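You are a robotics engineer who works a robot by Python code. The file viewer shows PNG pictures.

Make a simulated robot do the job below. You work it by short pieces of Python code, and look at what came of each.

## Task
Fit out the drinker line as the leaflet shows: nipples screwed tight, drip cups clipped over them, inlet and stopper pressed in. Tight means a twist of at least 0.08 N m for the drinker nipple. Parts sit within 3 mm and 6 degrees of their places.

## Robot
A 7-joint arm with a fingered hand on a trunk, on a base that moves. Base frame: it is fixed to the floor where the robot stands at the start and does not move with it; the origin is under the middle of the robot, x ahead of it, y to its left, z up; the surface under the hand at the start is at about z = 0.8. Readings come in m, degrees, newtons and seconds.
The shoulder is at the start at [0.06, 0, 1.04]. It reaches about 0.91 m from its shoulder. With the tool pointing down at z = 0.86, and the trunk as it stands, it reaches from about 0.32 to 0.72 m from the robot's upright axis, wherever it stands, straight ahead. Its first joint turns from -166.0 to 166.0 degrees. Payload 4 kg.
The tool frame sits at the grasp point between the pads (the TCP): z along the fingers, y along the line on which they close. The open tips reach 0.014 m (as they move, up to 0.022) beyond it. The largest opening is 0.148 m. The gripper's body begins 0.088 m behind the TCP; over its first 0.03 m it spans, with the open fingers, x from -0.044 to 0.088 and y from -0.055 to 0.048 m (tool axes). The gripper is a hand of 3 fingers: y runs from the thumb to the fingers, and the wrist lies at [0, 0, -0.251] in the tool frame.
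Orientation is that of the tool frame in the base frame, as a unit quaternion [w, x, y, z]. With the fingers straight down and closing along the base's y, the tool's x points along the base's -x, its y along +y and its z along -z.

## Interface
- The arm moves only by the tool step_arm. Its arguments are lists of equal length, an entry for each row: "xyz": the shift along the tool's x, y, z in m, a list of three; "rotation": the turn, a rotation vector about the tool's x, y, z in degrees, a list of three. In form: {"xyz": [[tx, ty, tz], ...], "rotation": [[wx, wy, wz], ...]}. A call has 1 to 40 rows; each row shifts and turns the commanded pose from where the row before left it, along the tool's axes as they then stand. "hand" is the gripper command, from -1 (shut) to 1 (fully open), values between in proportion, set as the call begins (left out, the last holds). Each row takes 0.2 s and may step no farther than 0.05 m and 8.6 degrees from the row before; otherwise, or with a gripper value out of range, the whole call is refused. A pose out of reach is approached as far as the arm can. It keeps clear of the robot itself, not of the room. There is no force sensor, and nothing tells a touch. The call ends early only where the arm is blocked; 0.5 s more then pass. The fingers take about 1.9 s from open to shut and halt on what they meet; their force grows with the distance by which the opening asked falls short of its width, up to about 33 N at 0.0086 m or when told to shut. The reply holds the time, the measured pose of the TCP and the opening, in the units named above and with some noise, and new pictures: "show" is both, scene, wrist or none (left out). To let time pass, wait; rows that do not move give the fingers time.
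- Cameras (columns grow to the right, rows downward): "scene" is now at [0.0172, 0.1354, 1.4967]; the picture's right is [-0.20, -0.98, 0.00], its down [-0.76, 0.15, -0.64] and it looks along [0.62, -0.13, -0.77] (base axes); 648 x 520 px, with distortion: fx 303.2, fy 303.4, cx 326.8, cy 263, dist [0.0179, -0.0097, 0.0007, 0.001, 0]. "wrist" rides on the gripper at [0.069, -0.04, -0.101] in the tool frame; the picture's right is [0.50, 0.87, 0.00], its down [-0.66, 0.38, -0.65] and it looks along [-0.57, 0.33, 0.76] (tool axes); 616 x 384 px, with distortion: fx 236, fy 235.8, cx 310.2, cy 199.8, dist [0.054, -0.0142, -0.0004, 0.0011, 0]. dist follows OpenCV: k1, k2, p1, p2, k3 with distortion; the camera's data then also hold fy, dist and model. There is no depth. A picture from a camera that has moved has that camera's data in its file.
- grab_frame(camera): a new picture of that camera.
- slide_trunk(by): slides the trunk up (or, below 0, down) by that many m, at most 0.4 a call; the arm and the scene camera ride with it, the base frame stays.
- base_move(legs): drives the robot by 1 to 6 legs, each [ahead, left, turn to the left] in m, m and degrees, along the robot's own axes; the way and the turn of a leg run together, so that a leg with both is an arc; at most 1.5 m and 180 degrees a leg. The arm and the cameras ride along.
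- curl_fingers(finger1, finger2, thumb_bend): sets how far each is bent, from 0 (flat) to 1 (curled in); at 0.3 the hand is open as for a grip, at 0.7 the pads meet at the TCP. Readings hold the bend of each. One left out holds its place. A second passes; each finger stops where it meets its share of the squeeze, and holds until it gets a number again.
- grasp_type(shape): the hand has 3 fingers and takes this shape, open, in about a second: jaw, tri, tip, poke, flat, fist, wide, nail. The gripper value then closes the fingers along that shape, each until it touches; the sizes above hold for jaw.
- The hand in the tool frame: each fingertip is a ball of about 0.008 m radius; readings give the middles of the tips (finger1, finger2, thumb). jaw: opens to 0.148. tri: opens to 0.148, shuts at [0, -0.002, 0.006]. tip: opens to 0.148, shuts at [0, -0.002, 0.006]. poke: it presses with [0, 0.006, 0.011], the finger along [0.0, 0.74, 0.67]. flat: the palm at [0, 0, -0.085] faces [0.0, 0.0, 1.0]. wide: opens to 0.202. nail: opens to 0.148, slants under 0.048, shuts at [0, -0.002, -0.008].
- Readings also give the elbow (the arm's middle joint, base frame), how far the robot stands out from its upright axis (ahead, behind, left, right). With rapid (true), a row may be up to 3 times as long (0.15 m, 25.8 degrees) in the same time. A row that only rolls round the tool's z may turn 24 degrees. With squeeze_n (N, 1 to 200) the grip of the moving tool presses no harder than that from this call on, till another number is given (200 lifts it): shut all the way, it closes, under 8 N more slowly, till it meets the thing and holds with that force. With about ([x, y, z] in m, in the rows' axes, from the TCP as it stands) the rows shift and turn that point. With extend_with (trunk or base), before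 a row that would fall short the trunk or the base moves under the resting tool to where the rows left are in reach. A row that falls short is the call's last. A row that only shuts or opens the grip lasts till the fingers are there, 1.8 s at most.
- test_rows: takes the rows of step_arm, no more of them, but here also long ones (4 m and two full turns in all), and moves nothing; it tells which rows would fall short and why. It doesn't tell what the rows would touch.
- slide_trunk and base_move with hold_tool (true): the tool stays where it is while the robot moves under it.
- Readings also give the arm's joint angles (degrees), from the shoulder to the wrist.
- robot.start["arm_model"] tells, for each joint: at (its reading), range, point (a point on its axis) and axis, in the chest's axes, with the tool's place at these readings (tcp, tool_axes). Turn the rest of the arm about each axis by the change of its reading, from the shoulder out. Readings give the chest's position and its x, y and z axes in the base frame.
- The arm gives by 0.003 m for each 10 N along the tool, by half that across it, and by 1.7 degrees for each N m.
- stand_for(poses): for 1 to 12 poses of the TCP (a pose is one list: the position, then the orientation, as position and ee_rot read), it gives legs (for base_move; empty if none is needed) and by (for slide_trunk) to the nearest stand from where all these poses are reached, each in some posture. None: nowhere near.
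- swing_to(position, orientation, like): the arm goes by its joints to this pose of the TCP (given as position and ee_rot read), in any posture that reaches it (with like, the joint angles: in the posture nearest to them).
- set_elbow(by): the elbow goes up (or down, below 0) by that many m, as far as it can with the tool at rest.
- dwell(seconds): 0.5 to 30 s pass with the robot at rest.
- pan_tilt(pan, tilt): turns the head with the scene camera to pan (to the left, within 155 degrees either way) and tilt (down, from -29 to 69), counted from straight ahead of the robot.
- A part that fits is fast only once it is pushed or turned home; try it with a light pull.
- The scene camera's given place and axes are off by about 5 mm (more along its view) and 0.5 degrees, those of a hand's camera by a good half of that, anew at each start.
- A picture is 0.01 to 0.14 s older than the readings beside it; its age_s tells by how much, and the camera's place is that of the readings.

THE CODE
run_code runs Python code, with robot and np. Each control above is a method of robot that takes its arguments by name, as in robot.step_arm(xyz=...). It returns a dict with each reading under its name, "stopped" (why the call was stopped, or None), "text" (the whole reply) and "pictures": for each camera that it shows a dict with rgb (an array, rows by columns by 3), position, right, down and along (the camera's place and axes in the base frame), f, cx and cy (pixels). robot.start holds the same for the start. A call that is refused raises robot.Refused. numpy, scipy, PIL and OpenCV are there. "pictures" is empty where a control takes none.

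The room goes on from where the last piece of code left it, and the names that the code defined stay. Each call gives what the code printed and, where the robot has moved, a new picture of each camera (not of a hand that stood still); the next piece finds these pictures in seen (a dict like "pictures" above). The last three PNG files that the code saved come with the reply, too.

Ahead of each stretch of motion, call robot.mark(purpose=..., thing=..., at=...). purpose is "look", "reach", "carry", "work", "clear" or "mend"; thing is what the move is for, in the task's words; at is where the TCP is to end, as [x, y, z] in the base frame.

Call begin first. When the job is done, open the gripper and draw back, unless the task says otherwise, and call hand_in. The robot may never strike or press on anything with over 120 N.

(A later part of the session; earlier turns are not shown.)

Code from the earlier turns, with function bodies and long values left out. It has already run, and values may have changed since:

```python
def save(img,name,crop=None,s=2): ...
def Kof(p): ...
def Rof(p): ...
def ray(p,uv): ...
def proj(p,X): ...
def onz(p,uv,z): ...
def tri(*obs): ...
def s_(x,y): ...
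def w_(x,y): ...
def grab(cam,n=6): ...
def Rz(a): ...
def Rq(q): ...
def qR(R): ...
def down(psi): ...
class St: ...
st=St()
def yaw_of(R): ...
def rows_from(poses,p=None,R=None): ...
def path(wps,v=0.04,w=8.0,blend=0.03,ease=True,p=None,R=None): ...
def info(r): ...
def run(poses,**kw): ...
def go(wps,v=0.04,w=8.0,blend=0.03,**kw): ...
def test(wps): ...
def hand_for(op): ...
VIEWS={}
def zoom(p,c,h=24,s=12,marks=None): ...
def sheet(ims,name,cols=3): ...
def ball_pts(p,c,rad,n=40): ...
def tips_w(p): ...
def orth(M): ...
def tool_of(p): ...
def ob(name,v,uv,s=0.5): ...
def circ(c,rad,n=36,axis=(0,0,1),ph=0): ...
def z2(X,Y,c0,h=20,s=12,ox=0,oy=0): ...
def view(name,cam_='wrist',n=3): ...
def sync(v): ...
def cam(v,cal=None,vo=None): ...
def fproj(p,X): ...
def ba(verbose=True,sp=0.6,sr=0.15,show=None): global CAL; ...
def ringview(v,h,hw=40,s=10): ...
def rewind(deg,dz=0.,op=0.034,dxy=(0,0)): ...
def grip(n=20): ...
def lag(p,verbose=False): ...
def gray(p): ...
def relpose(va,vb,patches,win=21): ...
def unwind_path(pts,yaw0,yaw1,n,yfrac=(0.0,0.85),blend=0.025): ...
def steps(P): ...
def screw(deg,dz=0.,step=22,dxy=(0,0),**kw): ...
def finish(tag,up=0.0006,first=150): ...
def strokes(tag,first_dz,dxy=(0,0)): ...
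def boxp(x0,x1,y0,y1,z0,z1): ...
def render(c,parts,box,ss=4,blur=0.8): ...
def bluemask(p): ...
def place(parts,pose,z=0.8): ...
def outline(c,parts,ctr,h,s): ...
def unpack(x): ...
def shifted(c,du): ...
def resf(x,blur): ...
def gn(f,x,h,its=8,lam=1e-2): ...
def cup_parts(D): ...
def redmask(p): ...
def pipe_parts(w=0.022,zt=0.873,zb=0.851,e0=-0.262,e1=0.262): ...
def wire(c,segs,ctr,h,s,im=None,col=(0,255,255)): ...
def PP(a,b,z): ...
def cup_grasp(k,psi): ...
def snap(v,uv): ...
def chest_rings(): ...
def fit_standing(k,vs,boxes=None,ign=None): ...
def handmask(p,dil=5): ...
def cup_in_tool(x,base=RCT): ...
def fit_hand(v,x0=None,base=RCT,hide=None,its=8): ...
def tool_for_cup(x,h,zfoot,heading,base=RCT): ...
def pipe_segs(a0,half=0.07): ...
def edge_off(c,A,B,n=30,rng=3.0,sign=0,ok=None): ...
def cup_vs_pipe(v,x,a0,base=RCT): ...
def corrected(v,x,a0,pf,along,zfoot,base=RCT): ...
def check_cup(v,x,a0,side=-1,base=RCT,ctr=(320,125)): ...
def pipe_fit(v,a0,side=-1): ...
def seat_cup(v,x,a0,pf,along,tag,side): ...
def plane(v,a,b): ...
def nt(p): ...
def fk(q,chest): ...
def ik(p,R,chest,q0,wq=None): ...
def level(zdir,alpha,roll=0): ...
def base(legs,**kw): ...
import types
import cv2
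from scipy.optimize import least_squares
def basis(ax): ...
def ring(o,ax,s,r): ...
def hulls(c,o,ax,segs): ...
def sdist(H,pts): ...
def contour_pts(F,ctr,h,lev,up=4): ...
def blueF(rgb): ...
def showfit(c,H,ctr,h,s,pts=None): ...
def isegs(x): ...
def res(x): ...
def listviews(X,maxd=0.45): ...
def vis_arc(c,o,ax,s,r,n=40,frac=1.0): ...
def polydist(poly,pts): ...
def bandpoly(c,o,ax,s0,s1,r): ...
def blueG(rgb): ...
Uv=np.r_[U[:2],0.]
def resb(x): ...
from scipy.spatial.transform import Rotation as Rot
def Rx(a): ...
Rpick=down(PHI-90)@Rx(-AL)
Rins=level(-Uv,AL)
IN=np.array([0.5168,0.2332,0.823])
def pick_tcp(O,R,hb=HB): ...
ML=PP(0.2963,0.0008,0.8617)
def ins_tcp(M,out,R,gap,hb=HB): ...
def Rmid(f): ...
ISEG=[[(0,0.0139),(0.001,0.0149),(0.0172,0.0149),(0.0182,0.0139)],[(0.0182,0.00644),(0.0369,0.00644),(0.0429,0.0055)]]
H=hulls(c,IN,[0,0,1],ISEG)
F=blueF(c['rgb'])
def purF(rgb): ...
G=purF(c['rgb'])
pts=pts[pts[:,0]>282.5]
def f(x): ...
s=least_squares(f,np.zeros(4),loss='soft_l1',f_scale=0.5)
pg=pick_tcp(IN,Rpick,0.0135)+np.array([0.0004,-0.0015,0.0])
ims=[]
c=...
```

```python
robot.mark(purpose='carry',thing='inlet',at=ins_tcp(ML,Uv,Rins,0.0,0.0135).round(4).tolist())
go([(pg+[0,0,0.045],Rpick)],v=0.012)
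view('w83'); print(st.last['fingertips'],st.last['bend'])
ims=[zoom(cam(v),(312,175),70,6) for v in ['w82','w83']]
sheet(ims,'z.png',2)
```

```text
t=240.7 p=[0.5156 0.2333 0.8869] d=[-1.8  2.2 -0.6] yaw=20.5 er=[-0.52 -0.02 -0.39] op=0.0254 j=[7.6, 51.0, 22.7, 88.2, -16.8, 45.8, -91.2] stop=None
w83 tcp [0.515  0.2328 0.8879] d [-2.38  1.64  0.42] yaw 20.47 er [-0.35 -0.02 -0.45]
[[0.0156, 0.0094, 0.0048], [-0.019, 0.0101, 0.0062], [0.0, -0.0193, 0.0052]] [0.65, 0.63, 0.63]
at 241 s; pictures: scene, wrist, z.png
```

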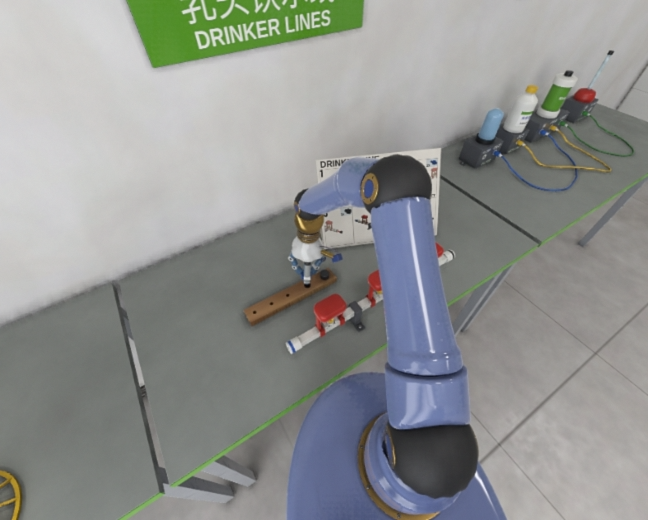

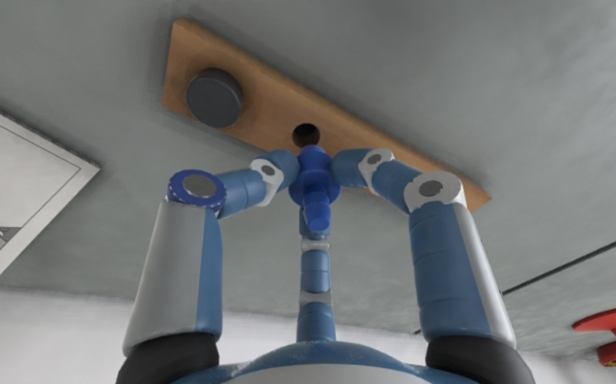

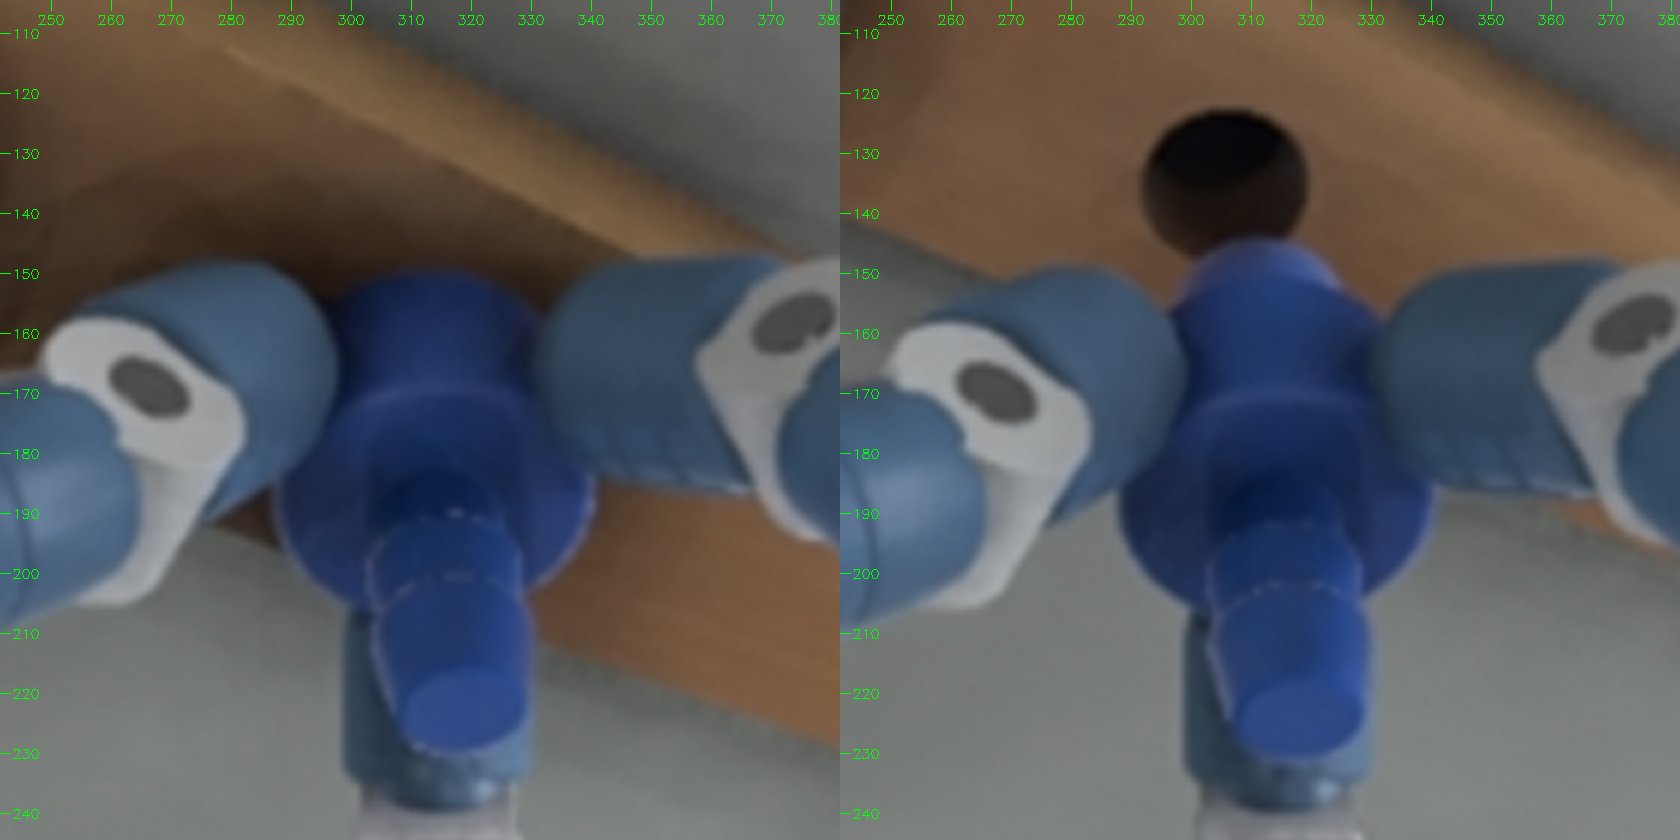

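```python
from scipy.ndimage import map_coordinates, gaussian_filter
def arc(c,o,ax,s,r,a0,a1,n):
    ax=np.array(ax,float)/np.linalg.norm(ax); d=c['position']-o; d=d-ax*(d@ax); a=d/np.linalg.norm(d); b=np.cross(ax,a)
    t=np.radians(np.linspace(a0,a1,n)); return o+ax*s+r*(np.outer(np.cos(t),a)+np.outer(np.sin(t),b))
def sil(c,o,ax,s0,s1,r,side,n):
    ax=np.array(ax,float)/np.linalg.norm(ax); d=c['position']-o; d=d-ax*(d@ax); L=np.linalg.norm(d); a=d/L; b=np.cross(ax,a)
    t=side*np.arccos(min(1,r/L)); return o+np.outer(np.linspace(s0,s1,n),ax)+r*(np.cos(t)*a+np.sin(t)*b)
def normals(uv):
    t=np.gradient(uv,axis=0); t/=np.linalg.norm(t,axis=1)[:,None]+1e-12; return np.c_[t[:,1],-t[:,0]]
def find_edges(img,uv,rng=2.5,mode='rgb',minv=4):
    n=normals(uv); ts=np.arange(-rng-1,rng+1.01,0.25)
    P=uv[:,None]+ts[None,:,None]*n[:,None]
    f=img.astype(np.float32)
    if mode=='lum': f=(f@np.array([.3,.59,.11],np.float32))[...,None]*1.7
    S=np.stack([map_coordinates(f[...,k],[P[...,1],P[...,0]],order=3,mode='nearest') for k in range(f.shape[2])],-1)
    g=np.linalg.norm(S[:,4:]-S[:,:-4],axis=2); tt=ts[2:-2]
    k=g.argmax(1); ok=(k>0)&(k<len(tt)-1)&(g.max(1)>minv); k=np.clip(k,1,len(tt)-2); i=np.arange(len(k))
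    den=g[i,k-1]-2*g[i,k]+g[i,k+1]; off=tt[k]+0.125*(g[i,k-1]-g[i,k+1])/np.where(abs(den)<1e-9,-1e-9,den)
    return uv+off[:,None]*n,n,ok
def edgefit(c,curves,x0,prior=None,rngs=(3,2,1.5),mask=None,mode='rgb'):
    x=np.array(x0,float)
    for rg in rngs:
        E=[]
        for P in curves(x):
            uv=np.asarray(proj(c,P)); e,n,ok=find_edges(c['rgb'],uv,rg,mode)
            if mask is not None: ok&=mask(e)
            E.append((e,n,ok))
        def f(x):
            r=[(((np.asarray(proj(c,P))-e)*n).sum(1))[ok] for P,(e,n,ok) in zip(curves(x),E)]
            if prior is not None: r.append(prior(x))
            return np.concatenate(r)
        s=least_squares(f,x,loss='soft_l1',f_scale=0.3); x=s.x
    J=s.jac; sd=np.sqrt(np.diag(np.linalg.pinv(J.T@J)))*0.5
    return x,sd,np.vstack([e[ok] for e,n,ok in E]),np.median(np.abs(s.fun))
def showcurves(c,CS,ctr,h,s,pts=None):
    im=zoom(c,ctr,h,s).copy(); x0=int(round(ctr[0]))-h;y0=int(round(ctr[1]))-h
    for P in CS:
        q=((np.asarray(proj(c,P))-[x0,y0]+0.5)*s*16).astype(np.int32); cv2.polylines(im,[q],False,(0,255,255),1,cv2.LINE_AA,4)
    if pts is not None:
        for p_ in pts: cv2.circle(im,tuple(((p_-[x0,y0]+0.5)*s).astype(int).tolist()),2,(255,255,0),-1)
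    return im
# shape from the unoccluded picture w81 (upright axis)
c=cam('w81'); ez=np.array([0,0,1.]); RC=0.01505
def cur81(x):
    o=IN+x[:3]/1000; hc,hb,rb,rt=x[3:7]/1000
    return [arc(c,o,ez,0.0005,RC-0.0003,-70,70,20),arc(c,o,ez,hc-0.0005,RC-0.0003,95,148,10),arc(c,o,ez,hc-0.0005,RC-0.0003,-148,-95,10),
            sil(c,o,ez,0.003,0.015,RC,1,5),sil(c,o,ez,0.003,0.015,RC,-1,5),arc(c,o,ez,hb,rt,-180,180,30)]
x,sd,E,m=edgefit(c,cur81,[-0.5,-1.3,1.5,18.2,42.9,6.4,5.4],prior=lambda x:np.r_[(x[3]-18.2)*0.5,(x[4]-42.9)*0.5,x[5]-6.4]); print(x,sd,m); x81=x
im1=showcurves(c,cur81(x),(313,190),50,9,E)
# rack hole
c=cam('w83')
curh=lambda x:[arc(c,IN+[x[0]/1000,x[1]/1000,0.0007],ez,0,x[2]/1000,-130,130,30)]
xh,sd,E,m=edgefit(c,curh,[-0.5,-1,10],rngs=(4,2)); print('hole',xh,sd,m)
im2=showcurves(c,curh(xh),(310,150),30,15,E)
sheet([im1,im2],'z.png',2)
```

```text
[-0.969  -2.8297  3.6805 17.7774 42.3371  6.4     5.0958] [0.2706 0.4377 0.867  0.4963 0.4653 0.5    0.1024] 0.2540750575456193
hole [-0.8145 -0.0388 10.6217] [0.1078 0.1264 0.0867] 0.04737180156016248
at 241 s; pictures: z.png
```

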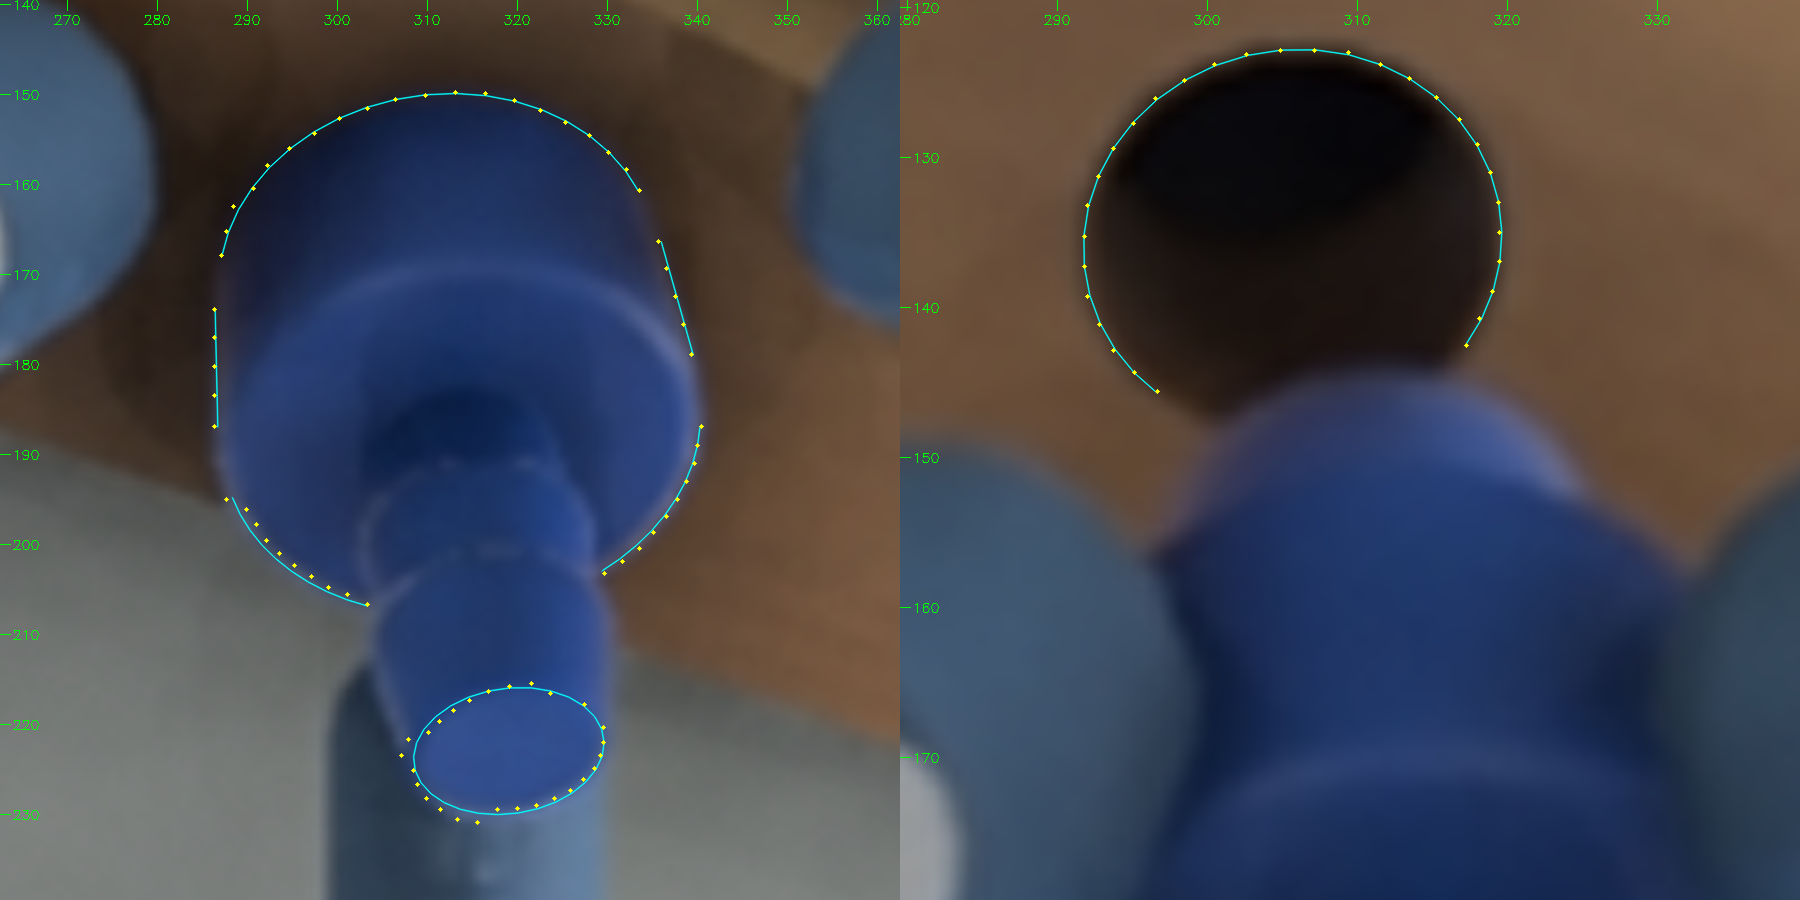

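```python
def fit_up(v,ctr):
    c=cam(v)
    def cur(x):
        o=IN+x[:3]/1000; hc,hb,rc,rt=x[3:7]/1000
        return [arc(c,o,ez,0.0005,rc-0.0003,-70,70,20),arc(c,o,ez,hc-0.0005,rc-0.0003,95,148,10),arc(c,o,ez,hc-0.0005,rc-0.0003,-148,-95,10),
            sil(c,o,ez,0.003,0.015,rc,1,5),sil(c,o,ez,0.003,0.015,rc,-1,5),arc(c,o,ez,hb,rt,-180,180,30)]
    x,sd,E,m=edgefit(c,cur,[-0.3,-1,0.5,18.2,43.5,15.4,5.3],prior=lambda x:np.r_[(x[2]-0.5)*5]); print(v,x,sd,m); return x
xa=fit_up('w80',0); x81=fit_up('w81',0)
HC,HBB,RC,RT=x81[3:7]/1000
def axis_of(x,c):  # x: origin in the tool (mm), tilt about tool x,y (deg); axis points from plug to barb
    o=c['tcp']+c['Rt']@(x[:3]/1000); ax=-c['Rt']@Rot.from_rotvec([x[3],x[4],0],degrees=True).apply([0,0,1.]); return o,ax
c=cam('w81'); o=IN+x81[:3]/1000; ot=c['Rt'].T@(o-c['tcp']); at=-c['Rt'].T@ez
xI0=np.r_[ot*1000,np.degrees(np.arctan2(-at[1],at[2])),np.degrees(np.arcsin(at[0]))]; print('standing, in tool',xI0)
def inlet_curves(c,x,plug=None):
    o,ax=axis_of(x,c)
    C=[arc(c,o,ax,HC-0.0005,RC-0.0003,98,148,10),arc(c,o,ax,HC-0.0005,RC-0.0003,-148,-98,10),arc(c,o,ax,HBB,RT,-180,180,30),arc(c,o,ax,0.0005,RC-0.0003,28,45,4),arc(c,o,ax,0.0005,RC-0.0003,-45,-32,4),arc(c,o,ax,0.0005,RC-0.0003,-28,25,10)]
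    if plug is not None: C.append(arc(c,o,ax,-plug[0]/1000,plug[1]/1000,-45,45,14))
    return C
ims=[]
for v in ['w82','w83']:
    c=cam(v)
    x,sd,E,m=edgefit(c,lambda x:inlet_curves(c,x),xI0,prior=lambda x:np.r_[(x[2]-xI0[2])*2,(x[3:5]-xI0[3:5])*0.5]); print(v,x,sd,m)
    if v=='w83':
        xI=x
        pl,sd,E2,m=edgefit(c,lambda p:inlet_curves(c,xI,p)[-1:],[17,10],prior=lambda p:np.r_[(p[1]-10)*3]); print('plug',pl,sd,m); E=np.vstack([E,E2])
        ims.append(showcurves(c,inlet_curves(c,x,pl),(313,187),50,9,E))
    else: ims.append(showcurves(c,inlet_curves(c,x),(313,187),50,9,E))
sheet(ims,'z.png',2)
```

```text
w80 [ 0.2219 -0.5559  0.5    17.4897 43.2133 15.7397  5.3293] [0.1435 0.2078 0.1    0.6353 0.2917 0.1593 0.0996] 0.19985015768815245
w81 [ 0.3387 -0.7489  0.4999 18.0396 43.4041 15.5145  5.2409] [0.1285 0.1859 0.1    0.4529 0.228  0.1269 0.102 ] 0.25366635138480903
standing, in tool [-0.6838 -1.9073 19.571   5.5643 -0.2212]
w82 [-0.1889 -1.1127 19.6144  4.2071  0.6959] [0.1652 0.1598 0.2215 0.2889 0.299 ] 0.2648824937434891
w83 [-0.8357 -1.1506 20.1789  5.3483  1.7305] [0.2462 0.2231 0.4278 0.3222 0.358 ] 0.2898128614045654
plug [14.8232 10.0051] [0.3564 0.1654] 0.14622815042241796
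at 241 s; pictures: z.png
```

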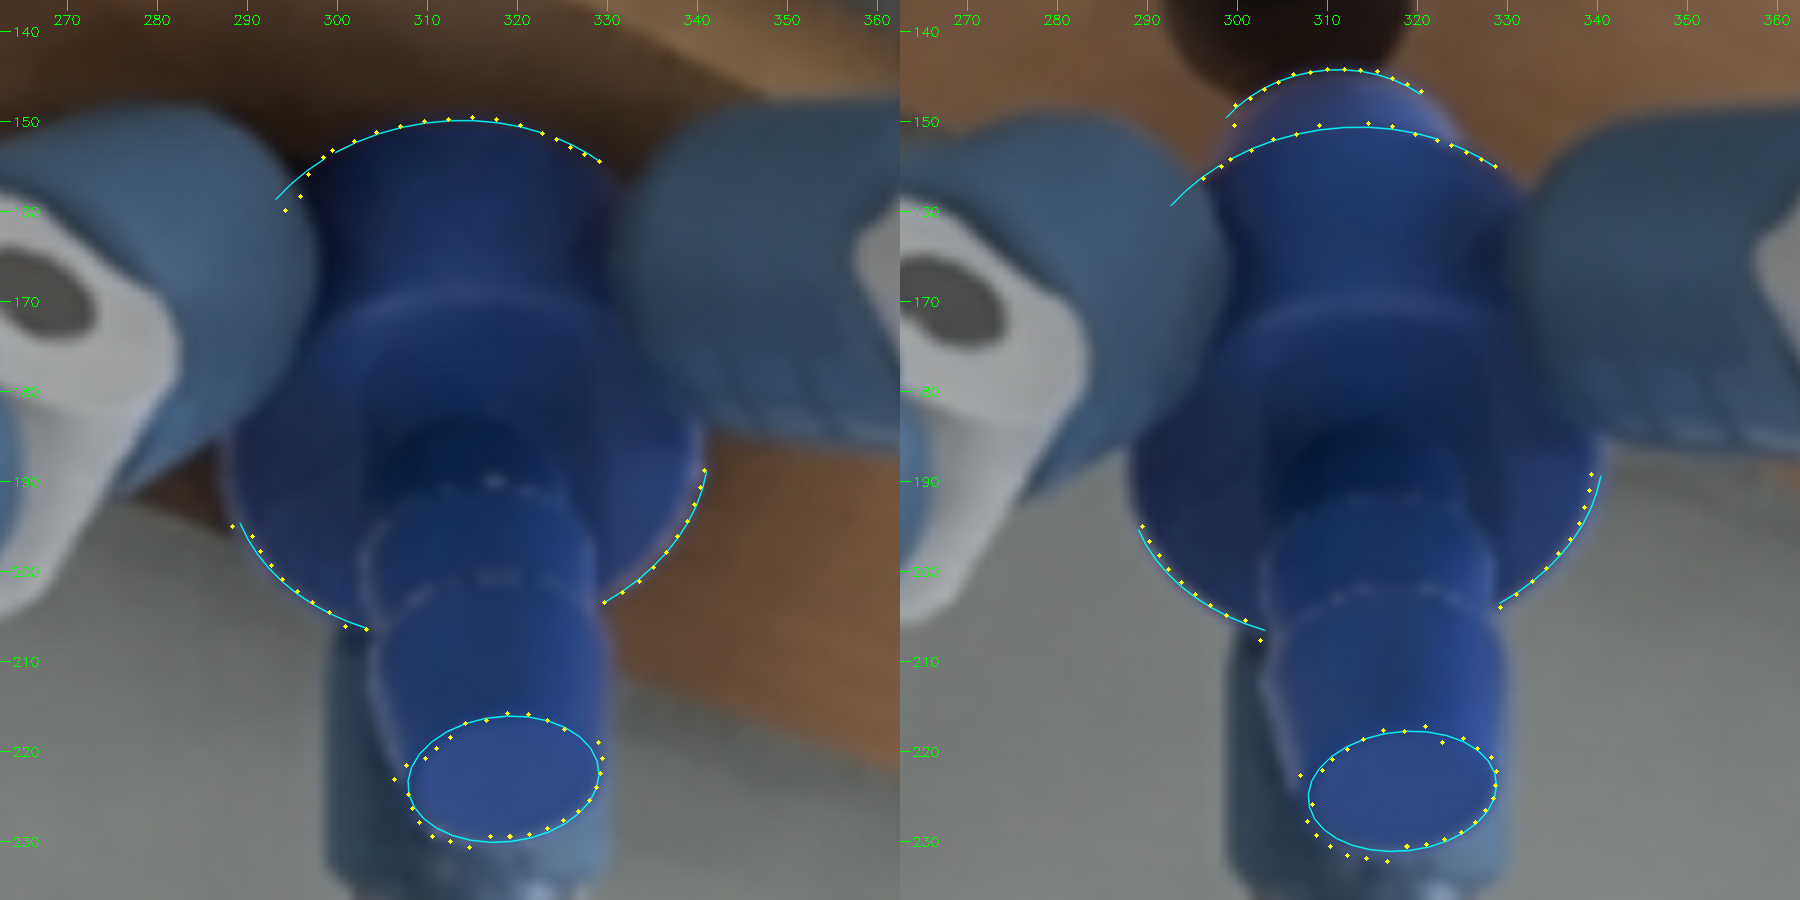

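```python
xI=np.array([-0.7,-1.2,19.8,5.0,1.2])
def aim(x,M,out,gap):
    R=level(-out,0)@Rot.from_rotvec([x[3],x[4],0],degrees=True).inv().as_matrix()
    return M+out*gap-R@(x[:3]/1000),R
g,Rg=aim(xI,ML,Uv,0.034); print(g,Rg)
from scipy.spatial.transform import Slerp
SL_=Slerp([0,1],Rot.from_matrix([Rpick,Rg])); Rm=lambda f:SL_(f).as_matrix()
wps=[(PP(0.175,-0.165,0.915),Rm(0.08)),(PP(0.28,-0.13,0.925),Rm(0.45)),(PP(0.368,-0.045,0.89),Rm(0.88)),(g+Uv*0.014,Rg),(g,Rg)]
print(test(wps)['text'])
P=path(wps,0.03,7.5,0.03); print(len(P))
for p_,R_ in P[::2]:
    d=p_-PP(0,0,0); w_=p_-R_[:,2]*0.251
    print(np.round([d@Uv,d@(PP(0,1,0)-PP(0,0,0)),p_[2],w_[2]],3))
go(wps,v=0.03,w=7.5)
view('w84')
c=cam('w84')
sock=lambda c,M,out:[arc(c,M,out,0,0.016,-180,180,60),arc(c,M,out,0,0.0105,-180,180,60),arc(c,M,out,-0.004,0.016,-80,80,30),arc(c,M,out,-0.0116,0.016,-80,80,30)]
save(showcurves(c,inlet_curves(c,xI,[14.8,10])+sock(c,ML,Uv),(310,155),80,6),'z.png',None,1)
```

```text
[0.2837 0.3642 0.8622] [[-0.9264 -0.032   0.3753]
 [-0.3766  0.0811 -0.9228]
 [-0.0009 -0.9962 -0.0871]]
every row is in reach
fingertips at the last pose, as now bent (base frame): [[0.27, 0.356, 0.853], [0.302, 0.369, 0.851], [0.285, 0.36, 0.881]]
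every row is in reach
fingertips at the last pose, as now bent (base frame): [[0.27, 0.356, 0.853], [0.302, 0.369, 0.851], [0.285, 0.36, 0.881]]
15
[ 0.153 -0.168  0.897  1.147]
[ 0.198 -0.157  0.917  1.165]
[ 0.244 -0.142  0.922  1.152]
[ 0.286 -0.123  0.921  1.12 ]
[ 0.319 -0.092  0.909  1.063]
[ 0.352 -0.061  0.896  0.995]
[ 0.365 -0.02   0.875  0.919]
[0.35  0.002 0.862 0.884]
t=244.2 p=[0.2816 0.3673 0.8612] d=[-2.1  3.1 -1. ] yaw=22.0 er=[-0.46 -0.02 -0.09] op=0.0261 j=[-71.3, 81.2, -4.3, 76.8, -41.4, 99.1, -17.7] stop=None
Traceback (most recent call last):
  File "code126", line 15, in <module>
    view('w84')
    ~~~~^^^^^^^
  File "code11", line 5, in view
    p['tcp'],p['Rt']=tool_of(p); p['tips']=np.array(st.last['fingertips']); p['cmd']=(st.p.copy(),st.R.copy())
                     ~~~~~~~^^^
  File "code8", line 7, in tool_of
    R=orth(Rof(p))@Rm.T; return p['position']-R@pm,R
                   ^^^^
AttributeError: 'function' object has no attribute 'T'
at 244 s; pictures: scene, wrist
```

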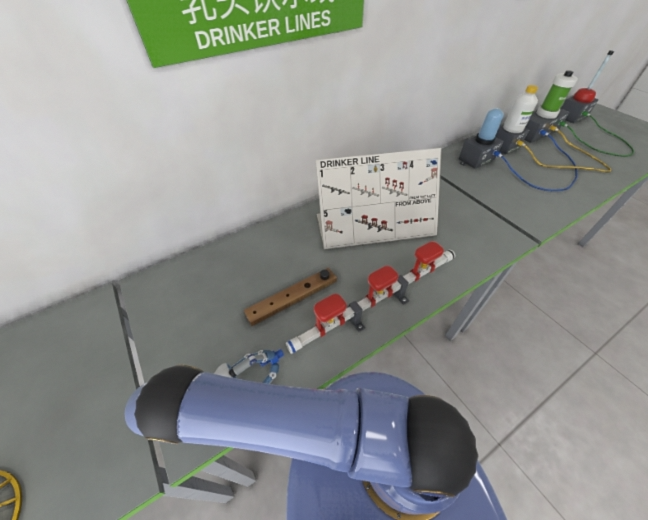

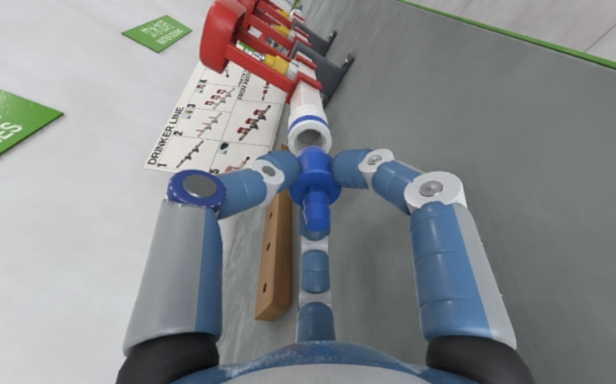

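```python
pv=VIEWS['w83']; Rm=pv['Rt'].T@orth(Rof(pv))
for v in ['w70','w40','w9']:
    a,b=tool_of(VIEWS[v]); print(np.abs(a-VIEWS[v]['tcp']).max(),np.abs(b-VIEWS[v]['Rt']).max())
def gnames(code):
    import dis
    s=set(i.argval for i in dis.get_instructions(code) if i.opname=='LOAD_GLOBAL')
    for k in code.co_consts:
        if isinstance(k,types.CodeType): s|=gnames(k)
    return s
need=set(); todo=['view','cam','go','run','path','test','base','proj','zoom','sheet','save','level','fk','ik','PP','hand_for','grip','onz','ray','unwind_path','pipe_fit']
while todo:
    k=todo.pop()
    if k in need or k not in globals(): continue
    need.add(k)
    if isinstance(globals()[k],types.FunctionType): todo+=list(gnames(globals()[k].__code__))
print({k:(globals()[k].__code__.co_filename if isinstance(globals()[k],types.FunctionType) else type(globals()[k]).__name__) for k in sorted(need)})
view('w84')
c=cam('w84')
sock=lambda c,M,out:[arc(c,M,out,0,0.016,-180,180,60),arc(c,M,out,0,0.0105,-180,180,60),arc(c,M,out,-0.004,0.016,-80,80,30),arc(c,M,out,-0.0116,0.016,-80,80,30)]
sheet([showcurves(c,inlet_curves(c,xI,[14.8,10])+sock(c,ML,Uv),(312,170),70,6),zoom(c,(310,135),35,12)],'z.png',2)
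```

```text
1.1102230246251565e-16 7.771561172376096e-16
1.1102230246251565e-16 8.881784197001252e-16
1.1102230246251565e-16 8.881784197001252e-16
w84 tcp [0.2814 0.3662 0.8614] d [-2.24  2.01 -0.86] yaw 21.99 er [-0.39  0.03 -0.14]
at 244 s; pictures: z.png
```

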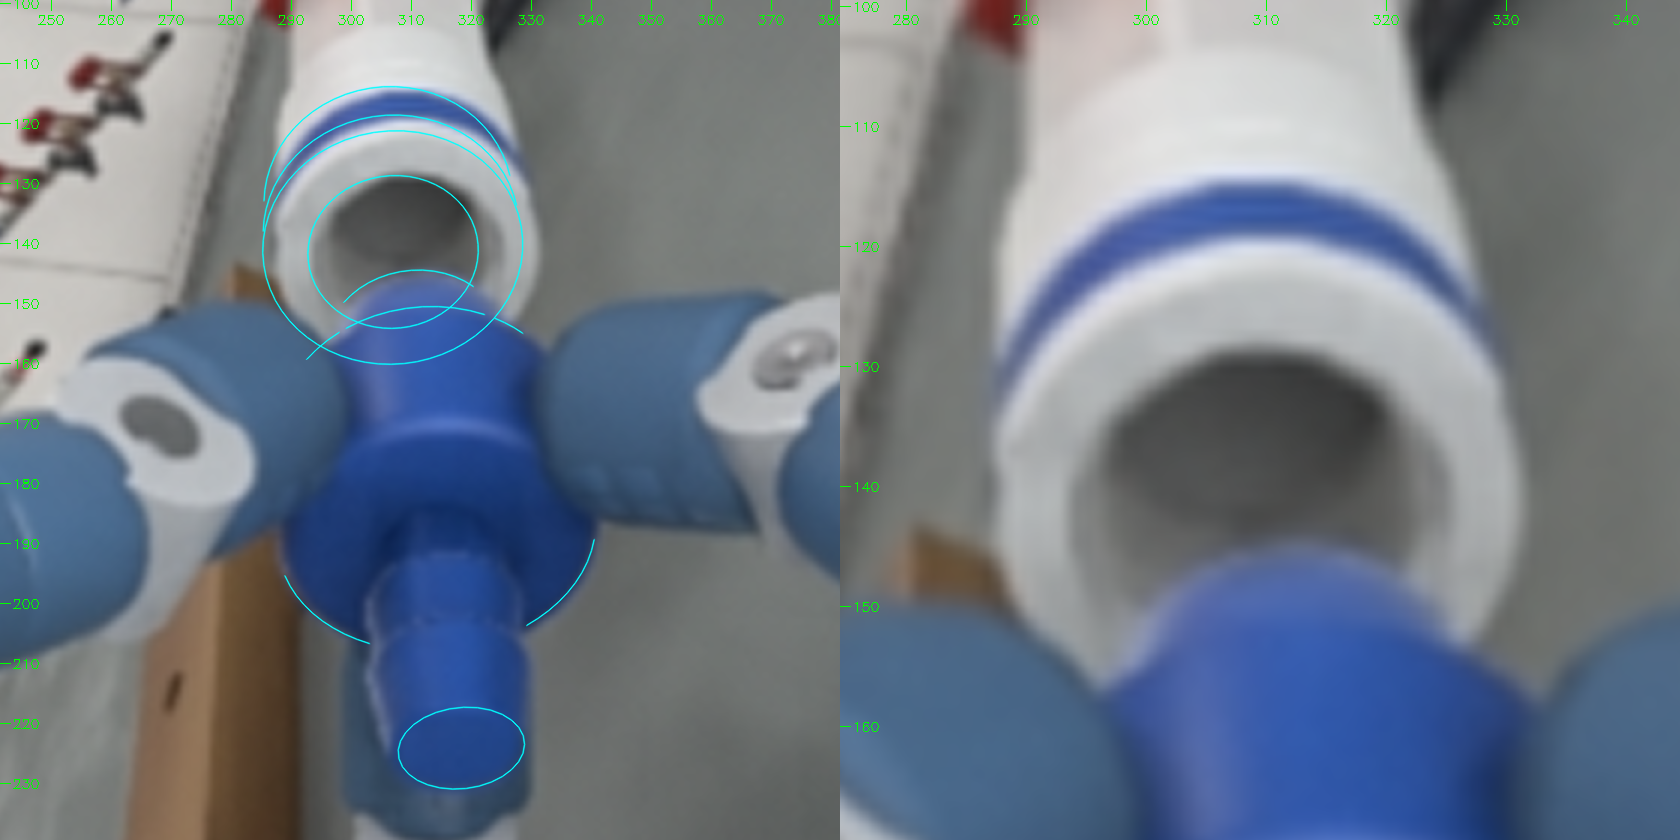

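```python
LAT=PP(0,1,0)-PP(0,0,0)
def sock_curves(c,M,out,rm,far=112):
    return [arc(c,M,out,0,rm,-100,100,30),arc(c,M,out,-0.004,0.016,-60,60,20),arc(c,M,out,-0.0116,0.016,-60,60,20),
            arc(c,M,out,0,0.016,84,far,6),arc(c,M,out,0,0.016,-far,-84,6),sil(c,M,out,-0.03,-0.014,0.016,1,6),sil(c,M,out,-0.03,-0.014,0.016,-1,6)]
def fit_sock(v,M0,out,x0=(0,0,0,11.7),use=None,rmfix=None,rngs=(4,2,1.5)):
    c=cam(v); B=np.array([out,LAT,ez]).T
    def cur(x):
        C=sock_curves(c,M0+B@x[:3]/1000,out,x[3]/1000); return C if use is None else [C[i] for i in use]
    x,sd,E,m=edgefit(c,cur,x0,prior=lambda x:np.r_[(x[0]-x0[0])*0.3,(x[3]-(rmfix or 11.7))*(10 if rmfix else 0.1)],rngs=rngs,mode='lum')
    print(v,'socket (out,lat,z,rm)',x.round(2),'sd',sd.round(2),'res %.2f'%m); return M0+B@x[:3]/1000,x,cur(x),E
def fit_inlet(v,x0):
    c=cam(v); x0=np.array(x0)
    x,sd,E,m=edgefit(c,lambda x:inlet_curves(c,x,[14.8,10.0]),x0,prior=lambda x:np.r_[(x[2]-x0[2])*2,(x[3:5]-x0[3:5])*0.7],rngs=(2,1.5)); print(v,'inlet',x.round(2),'sd',sd.round(2),'res %.2f'%m); return x,E
def rel(v,x,M,out,tip=0.018):
    c=cam(v); o,ax=axis_of(x,c); B=np.array([out,LAT,ez])
    print('collar (gap,lat,z)',(B@(o-M)*1000).round(2),'tip',(B@(o-ax*tip-M)*1000).round(2),'tilt',np.degrees(B@ax)[1:].round(2)); return o,ax
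M84,xs,CS,E=fit_sock('w84',ML,Uv,(0,0,-1.5,11.7))
x84,E2=fit_inlet('w84',xI)
rel('w84',x84,M84,Uv); rel('w84',xI,M84,Uv)
c=cam('w84')
save(showcurves(c,inlet_curves(c,x84,[14.8,10])+CS,(312,170),68,10,np.vstack([E,E2])),'z.png',None,1)
```

```text
w84 socket (out,lat,z,rm) [ 2.76  1.43 -1.17 11.35] sd [0.83 0.32 0.24 0.13] res 0.16
w84 inlet [-0.7  -0.54 19.84  4.11  1.51] sd [0.15 0.14 0.22 0.29 0.31] res 0.22
collar (gap,lat,z) [33.92 -0.01 -0.23] tip [15.92  0.14 -0.4 ] tilt [-0.46  0.54]
collar (gap,lat,z) [33.91 -0.    0.43] tip [15.91  0.04  0.54] tilt [-0.14 -0.35]
at 244 s; pictures: z.png
```

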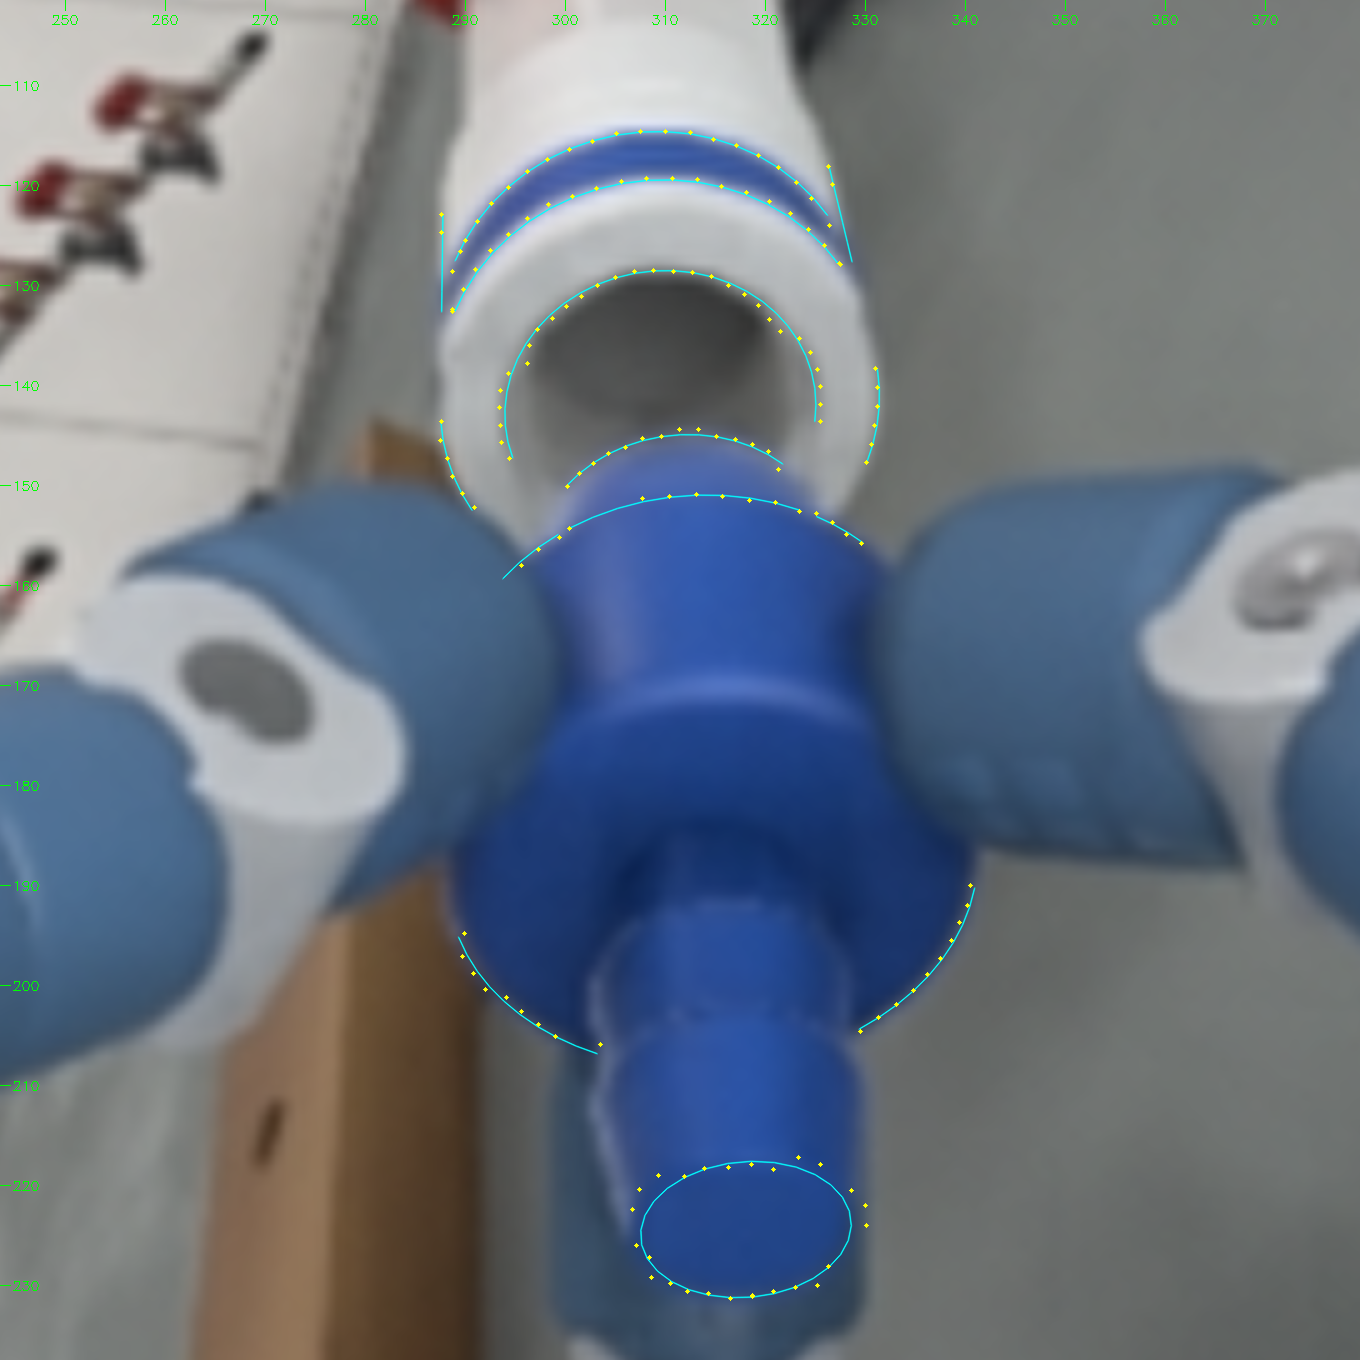

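```python
gI=st.p.copy(); RI=st.R.copy()
go([(gI-Uv*0.0195+ez*0.0002,RI)],v=0.006)
view('w85')
M85,xs,CS,E=fit_sock('w85',ML,Uv,(2.7,1.4,-1.2,11.4),use=[1,2,5,6])
x85,E2=fit_inlet('w85',x84)
rel('w85',x85,M85,Uv)
c=cam('w85')
sheet([showcurves(c,inlet_curves(c,x85,[14.8,10])+CS+[arc(c,M85,Uv,0,0.0114,-100,100,30)],(312,170),60,7,np.vstack([E,E2])),zoom(c,(312,150),35,12)],'z.png',2)
```

```text
t=245.7 p=[0.2905 0.3478 0.8622] d=[-0.1  1.8 -0.2] yaw=21.9 er=[-0.31  0.02 -0.25] op=0.0252 j=[-70.2, 79.9, -5.0, 80.8, -42.1, 96.2, -16.6] stop=None
w85 tcp [0.29   0.3498 0.8628] d [-0.66  3.74  0.34] yaw 21.99 er [-0.15 -0.02 -0.13]
w85 socket (out,lat,z,rm) [ 1.95 -1.43 -0.77 11.7 ] sd [1.46 0.6  0.46 5.  ] res 0.12
w85 inlet [ 0.14 -1.12 19.65  3.76  2.3 ] sd [0.22 0.2  0.35 0.31 0.3 ] res 0.37
collar (gap,lat,z) [16.41  1.6   1.29] tip [-1.58  1.98  0.95] tilt [-1.23  1.09]
at 246 s; pictures: scene, wrist, z.png
```

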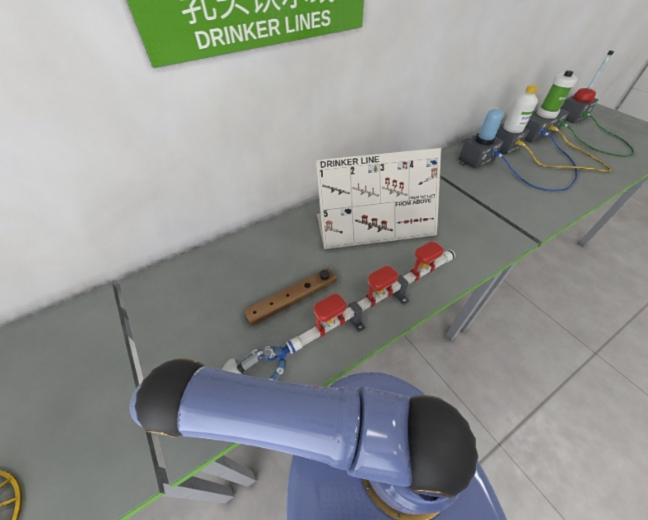

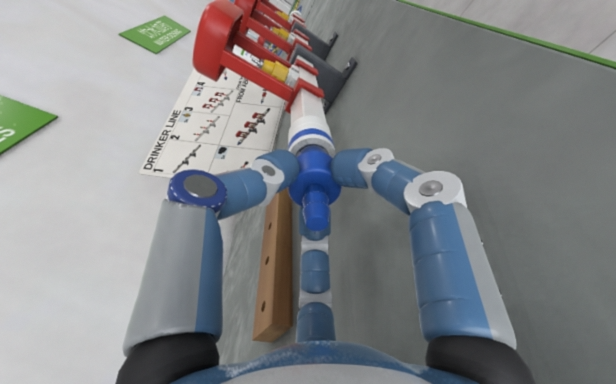

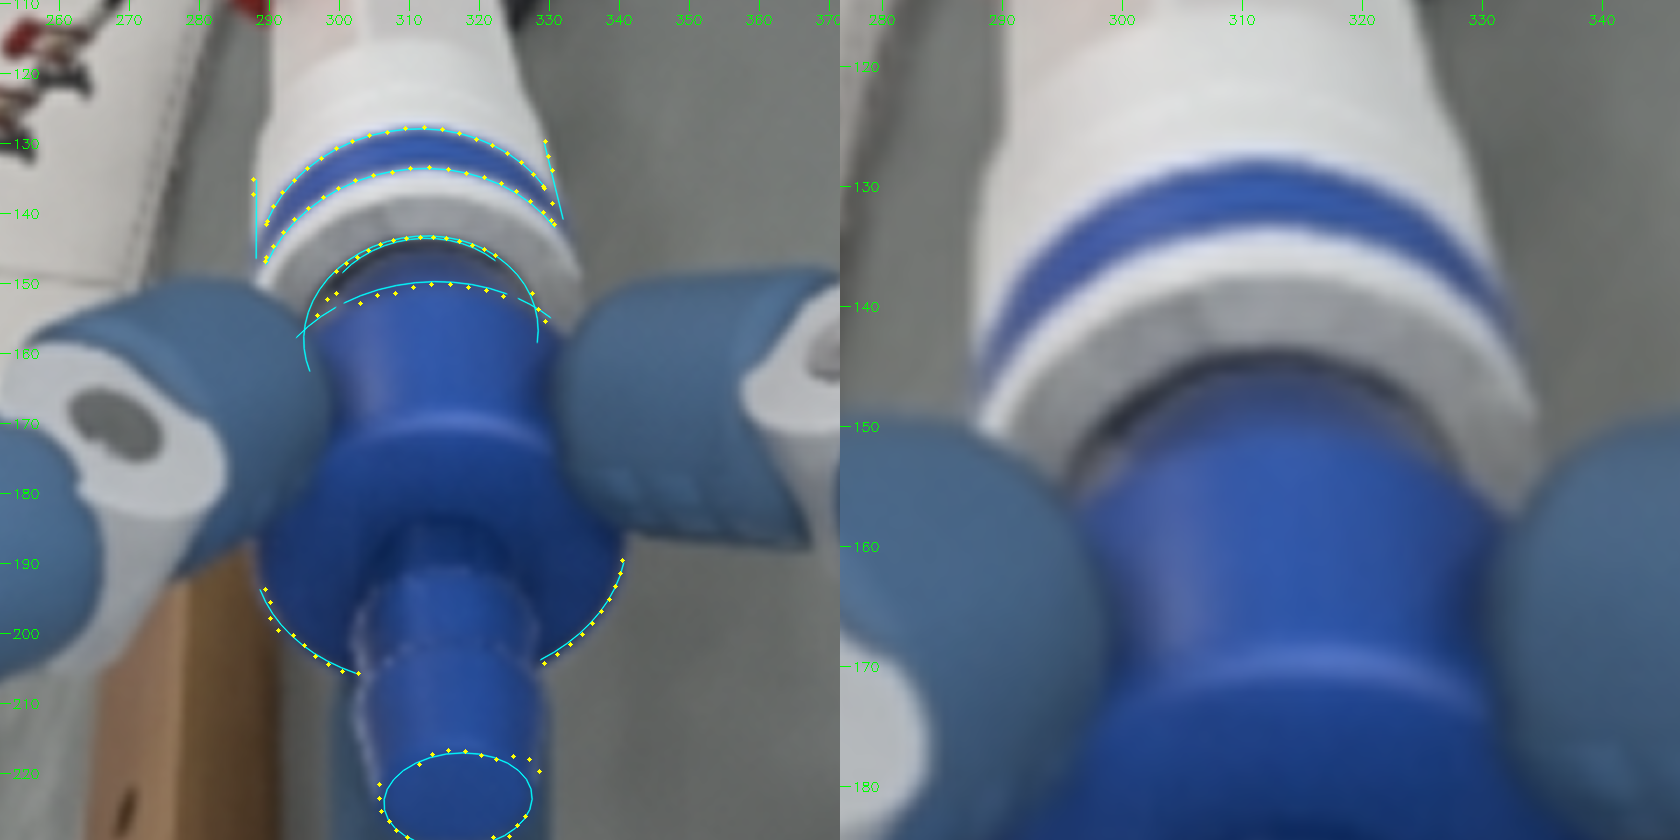

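```python
robot.mark(purpose='work',thing='inlet',at=(gI-Uv*0.036).round(4).tolist())
go([(gI-Uv*0.034+ez*0.0003,RI)],v=0.004)
view('w86')
def band_fit(v,M0,out,x,gap0):
    # socket taken on the part's axis; only the gap is free
    c=cam(v); o,ax=axis_of(x,c)
    cur=lambda y:[arc(c,o-ax*y[0]/1000+LAT*y[1]/1000+ez*y[2]/1000,out,s_,0.016,-45,45,16) for s_ in (-0.004,-0.0116)]
    y,sd,E,m=edgefit(c,cur,[gap0,0,0],prior=lambda y:np.r_[y[1:]*3],rngs=(3,2,1.5),mode='lum'); print(v,'gap',y.round(2),'res %.2f'%m); return y,cur(y),E
c=cam('w86')
o,ax=axis_of(xI,c)
sheet([showcurves(c,inlet_curves(c,xI)+[arc(c,o,ax,s_,0.016,-45,45,16) for s_ in (-0.004,-0.0116)],(312,180),60,7),zoom(c,(312,160),35,12)],'z.png',2)
print('stall along axis mm',(c['tcp']-st.p)@Uv*1000, 'free', (cam('w84')['tcp']-gI)@Uv*1000)
```

```text
t=247.2 p=[0.2951 0.3347 0.8628] d=[-0.7  2.2  0.3] yaw=22.0 er=[-0.15  0.04 -0.09] op=0.0252 j=[-69.5, 79.0, -5.4, 83.7, -42.8, 94.2, -15.8] stop=None
w86 tcp [0.2955 0.3344 0.8624] d [-0.28  1.93 -0.18] yaw 21.99 er [-0.21  0.03 -0.13]
stall along axis mm 1.9034703023068738 free 2.678778226040167
at 247 s; pictures: scene, wrist, z.png
```

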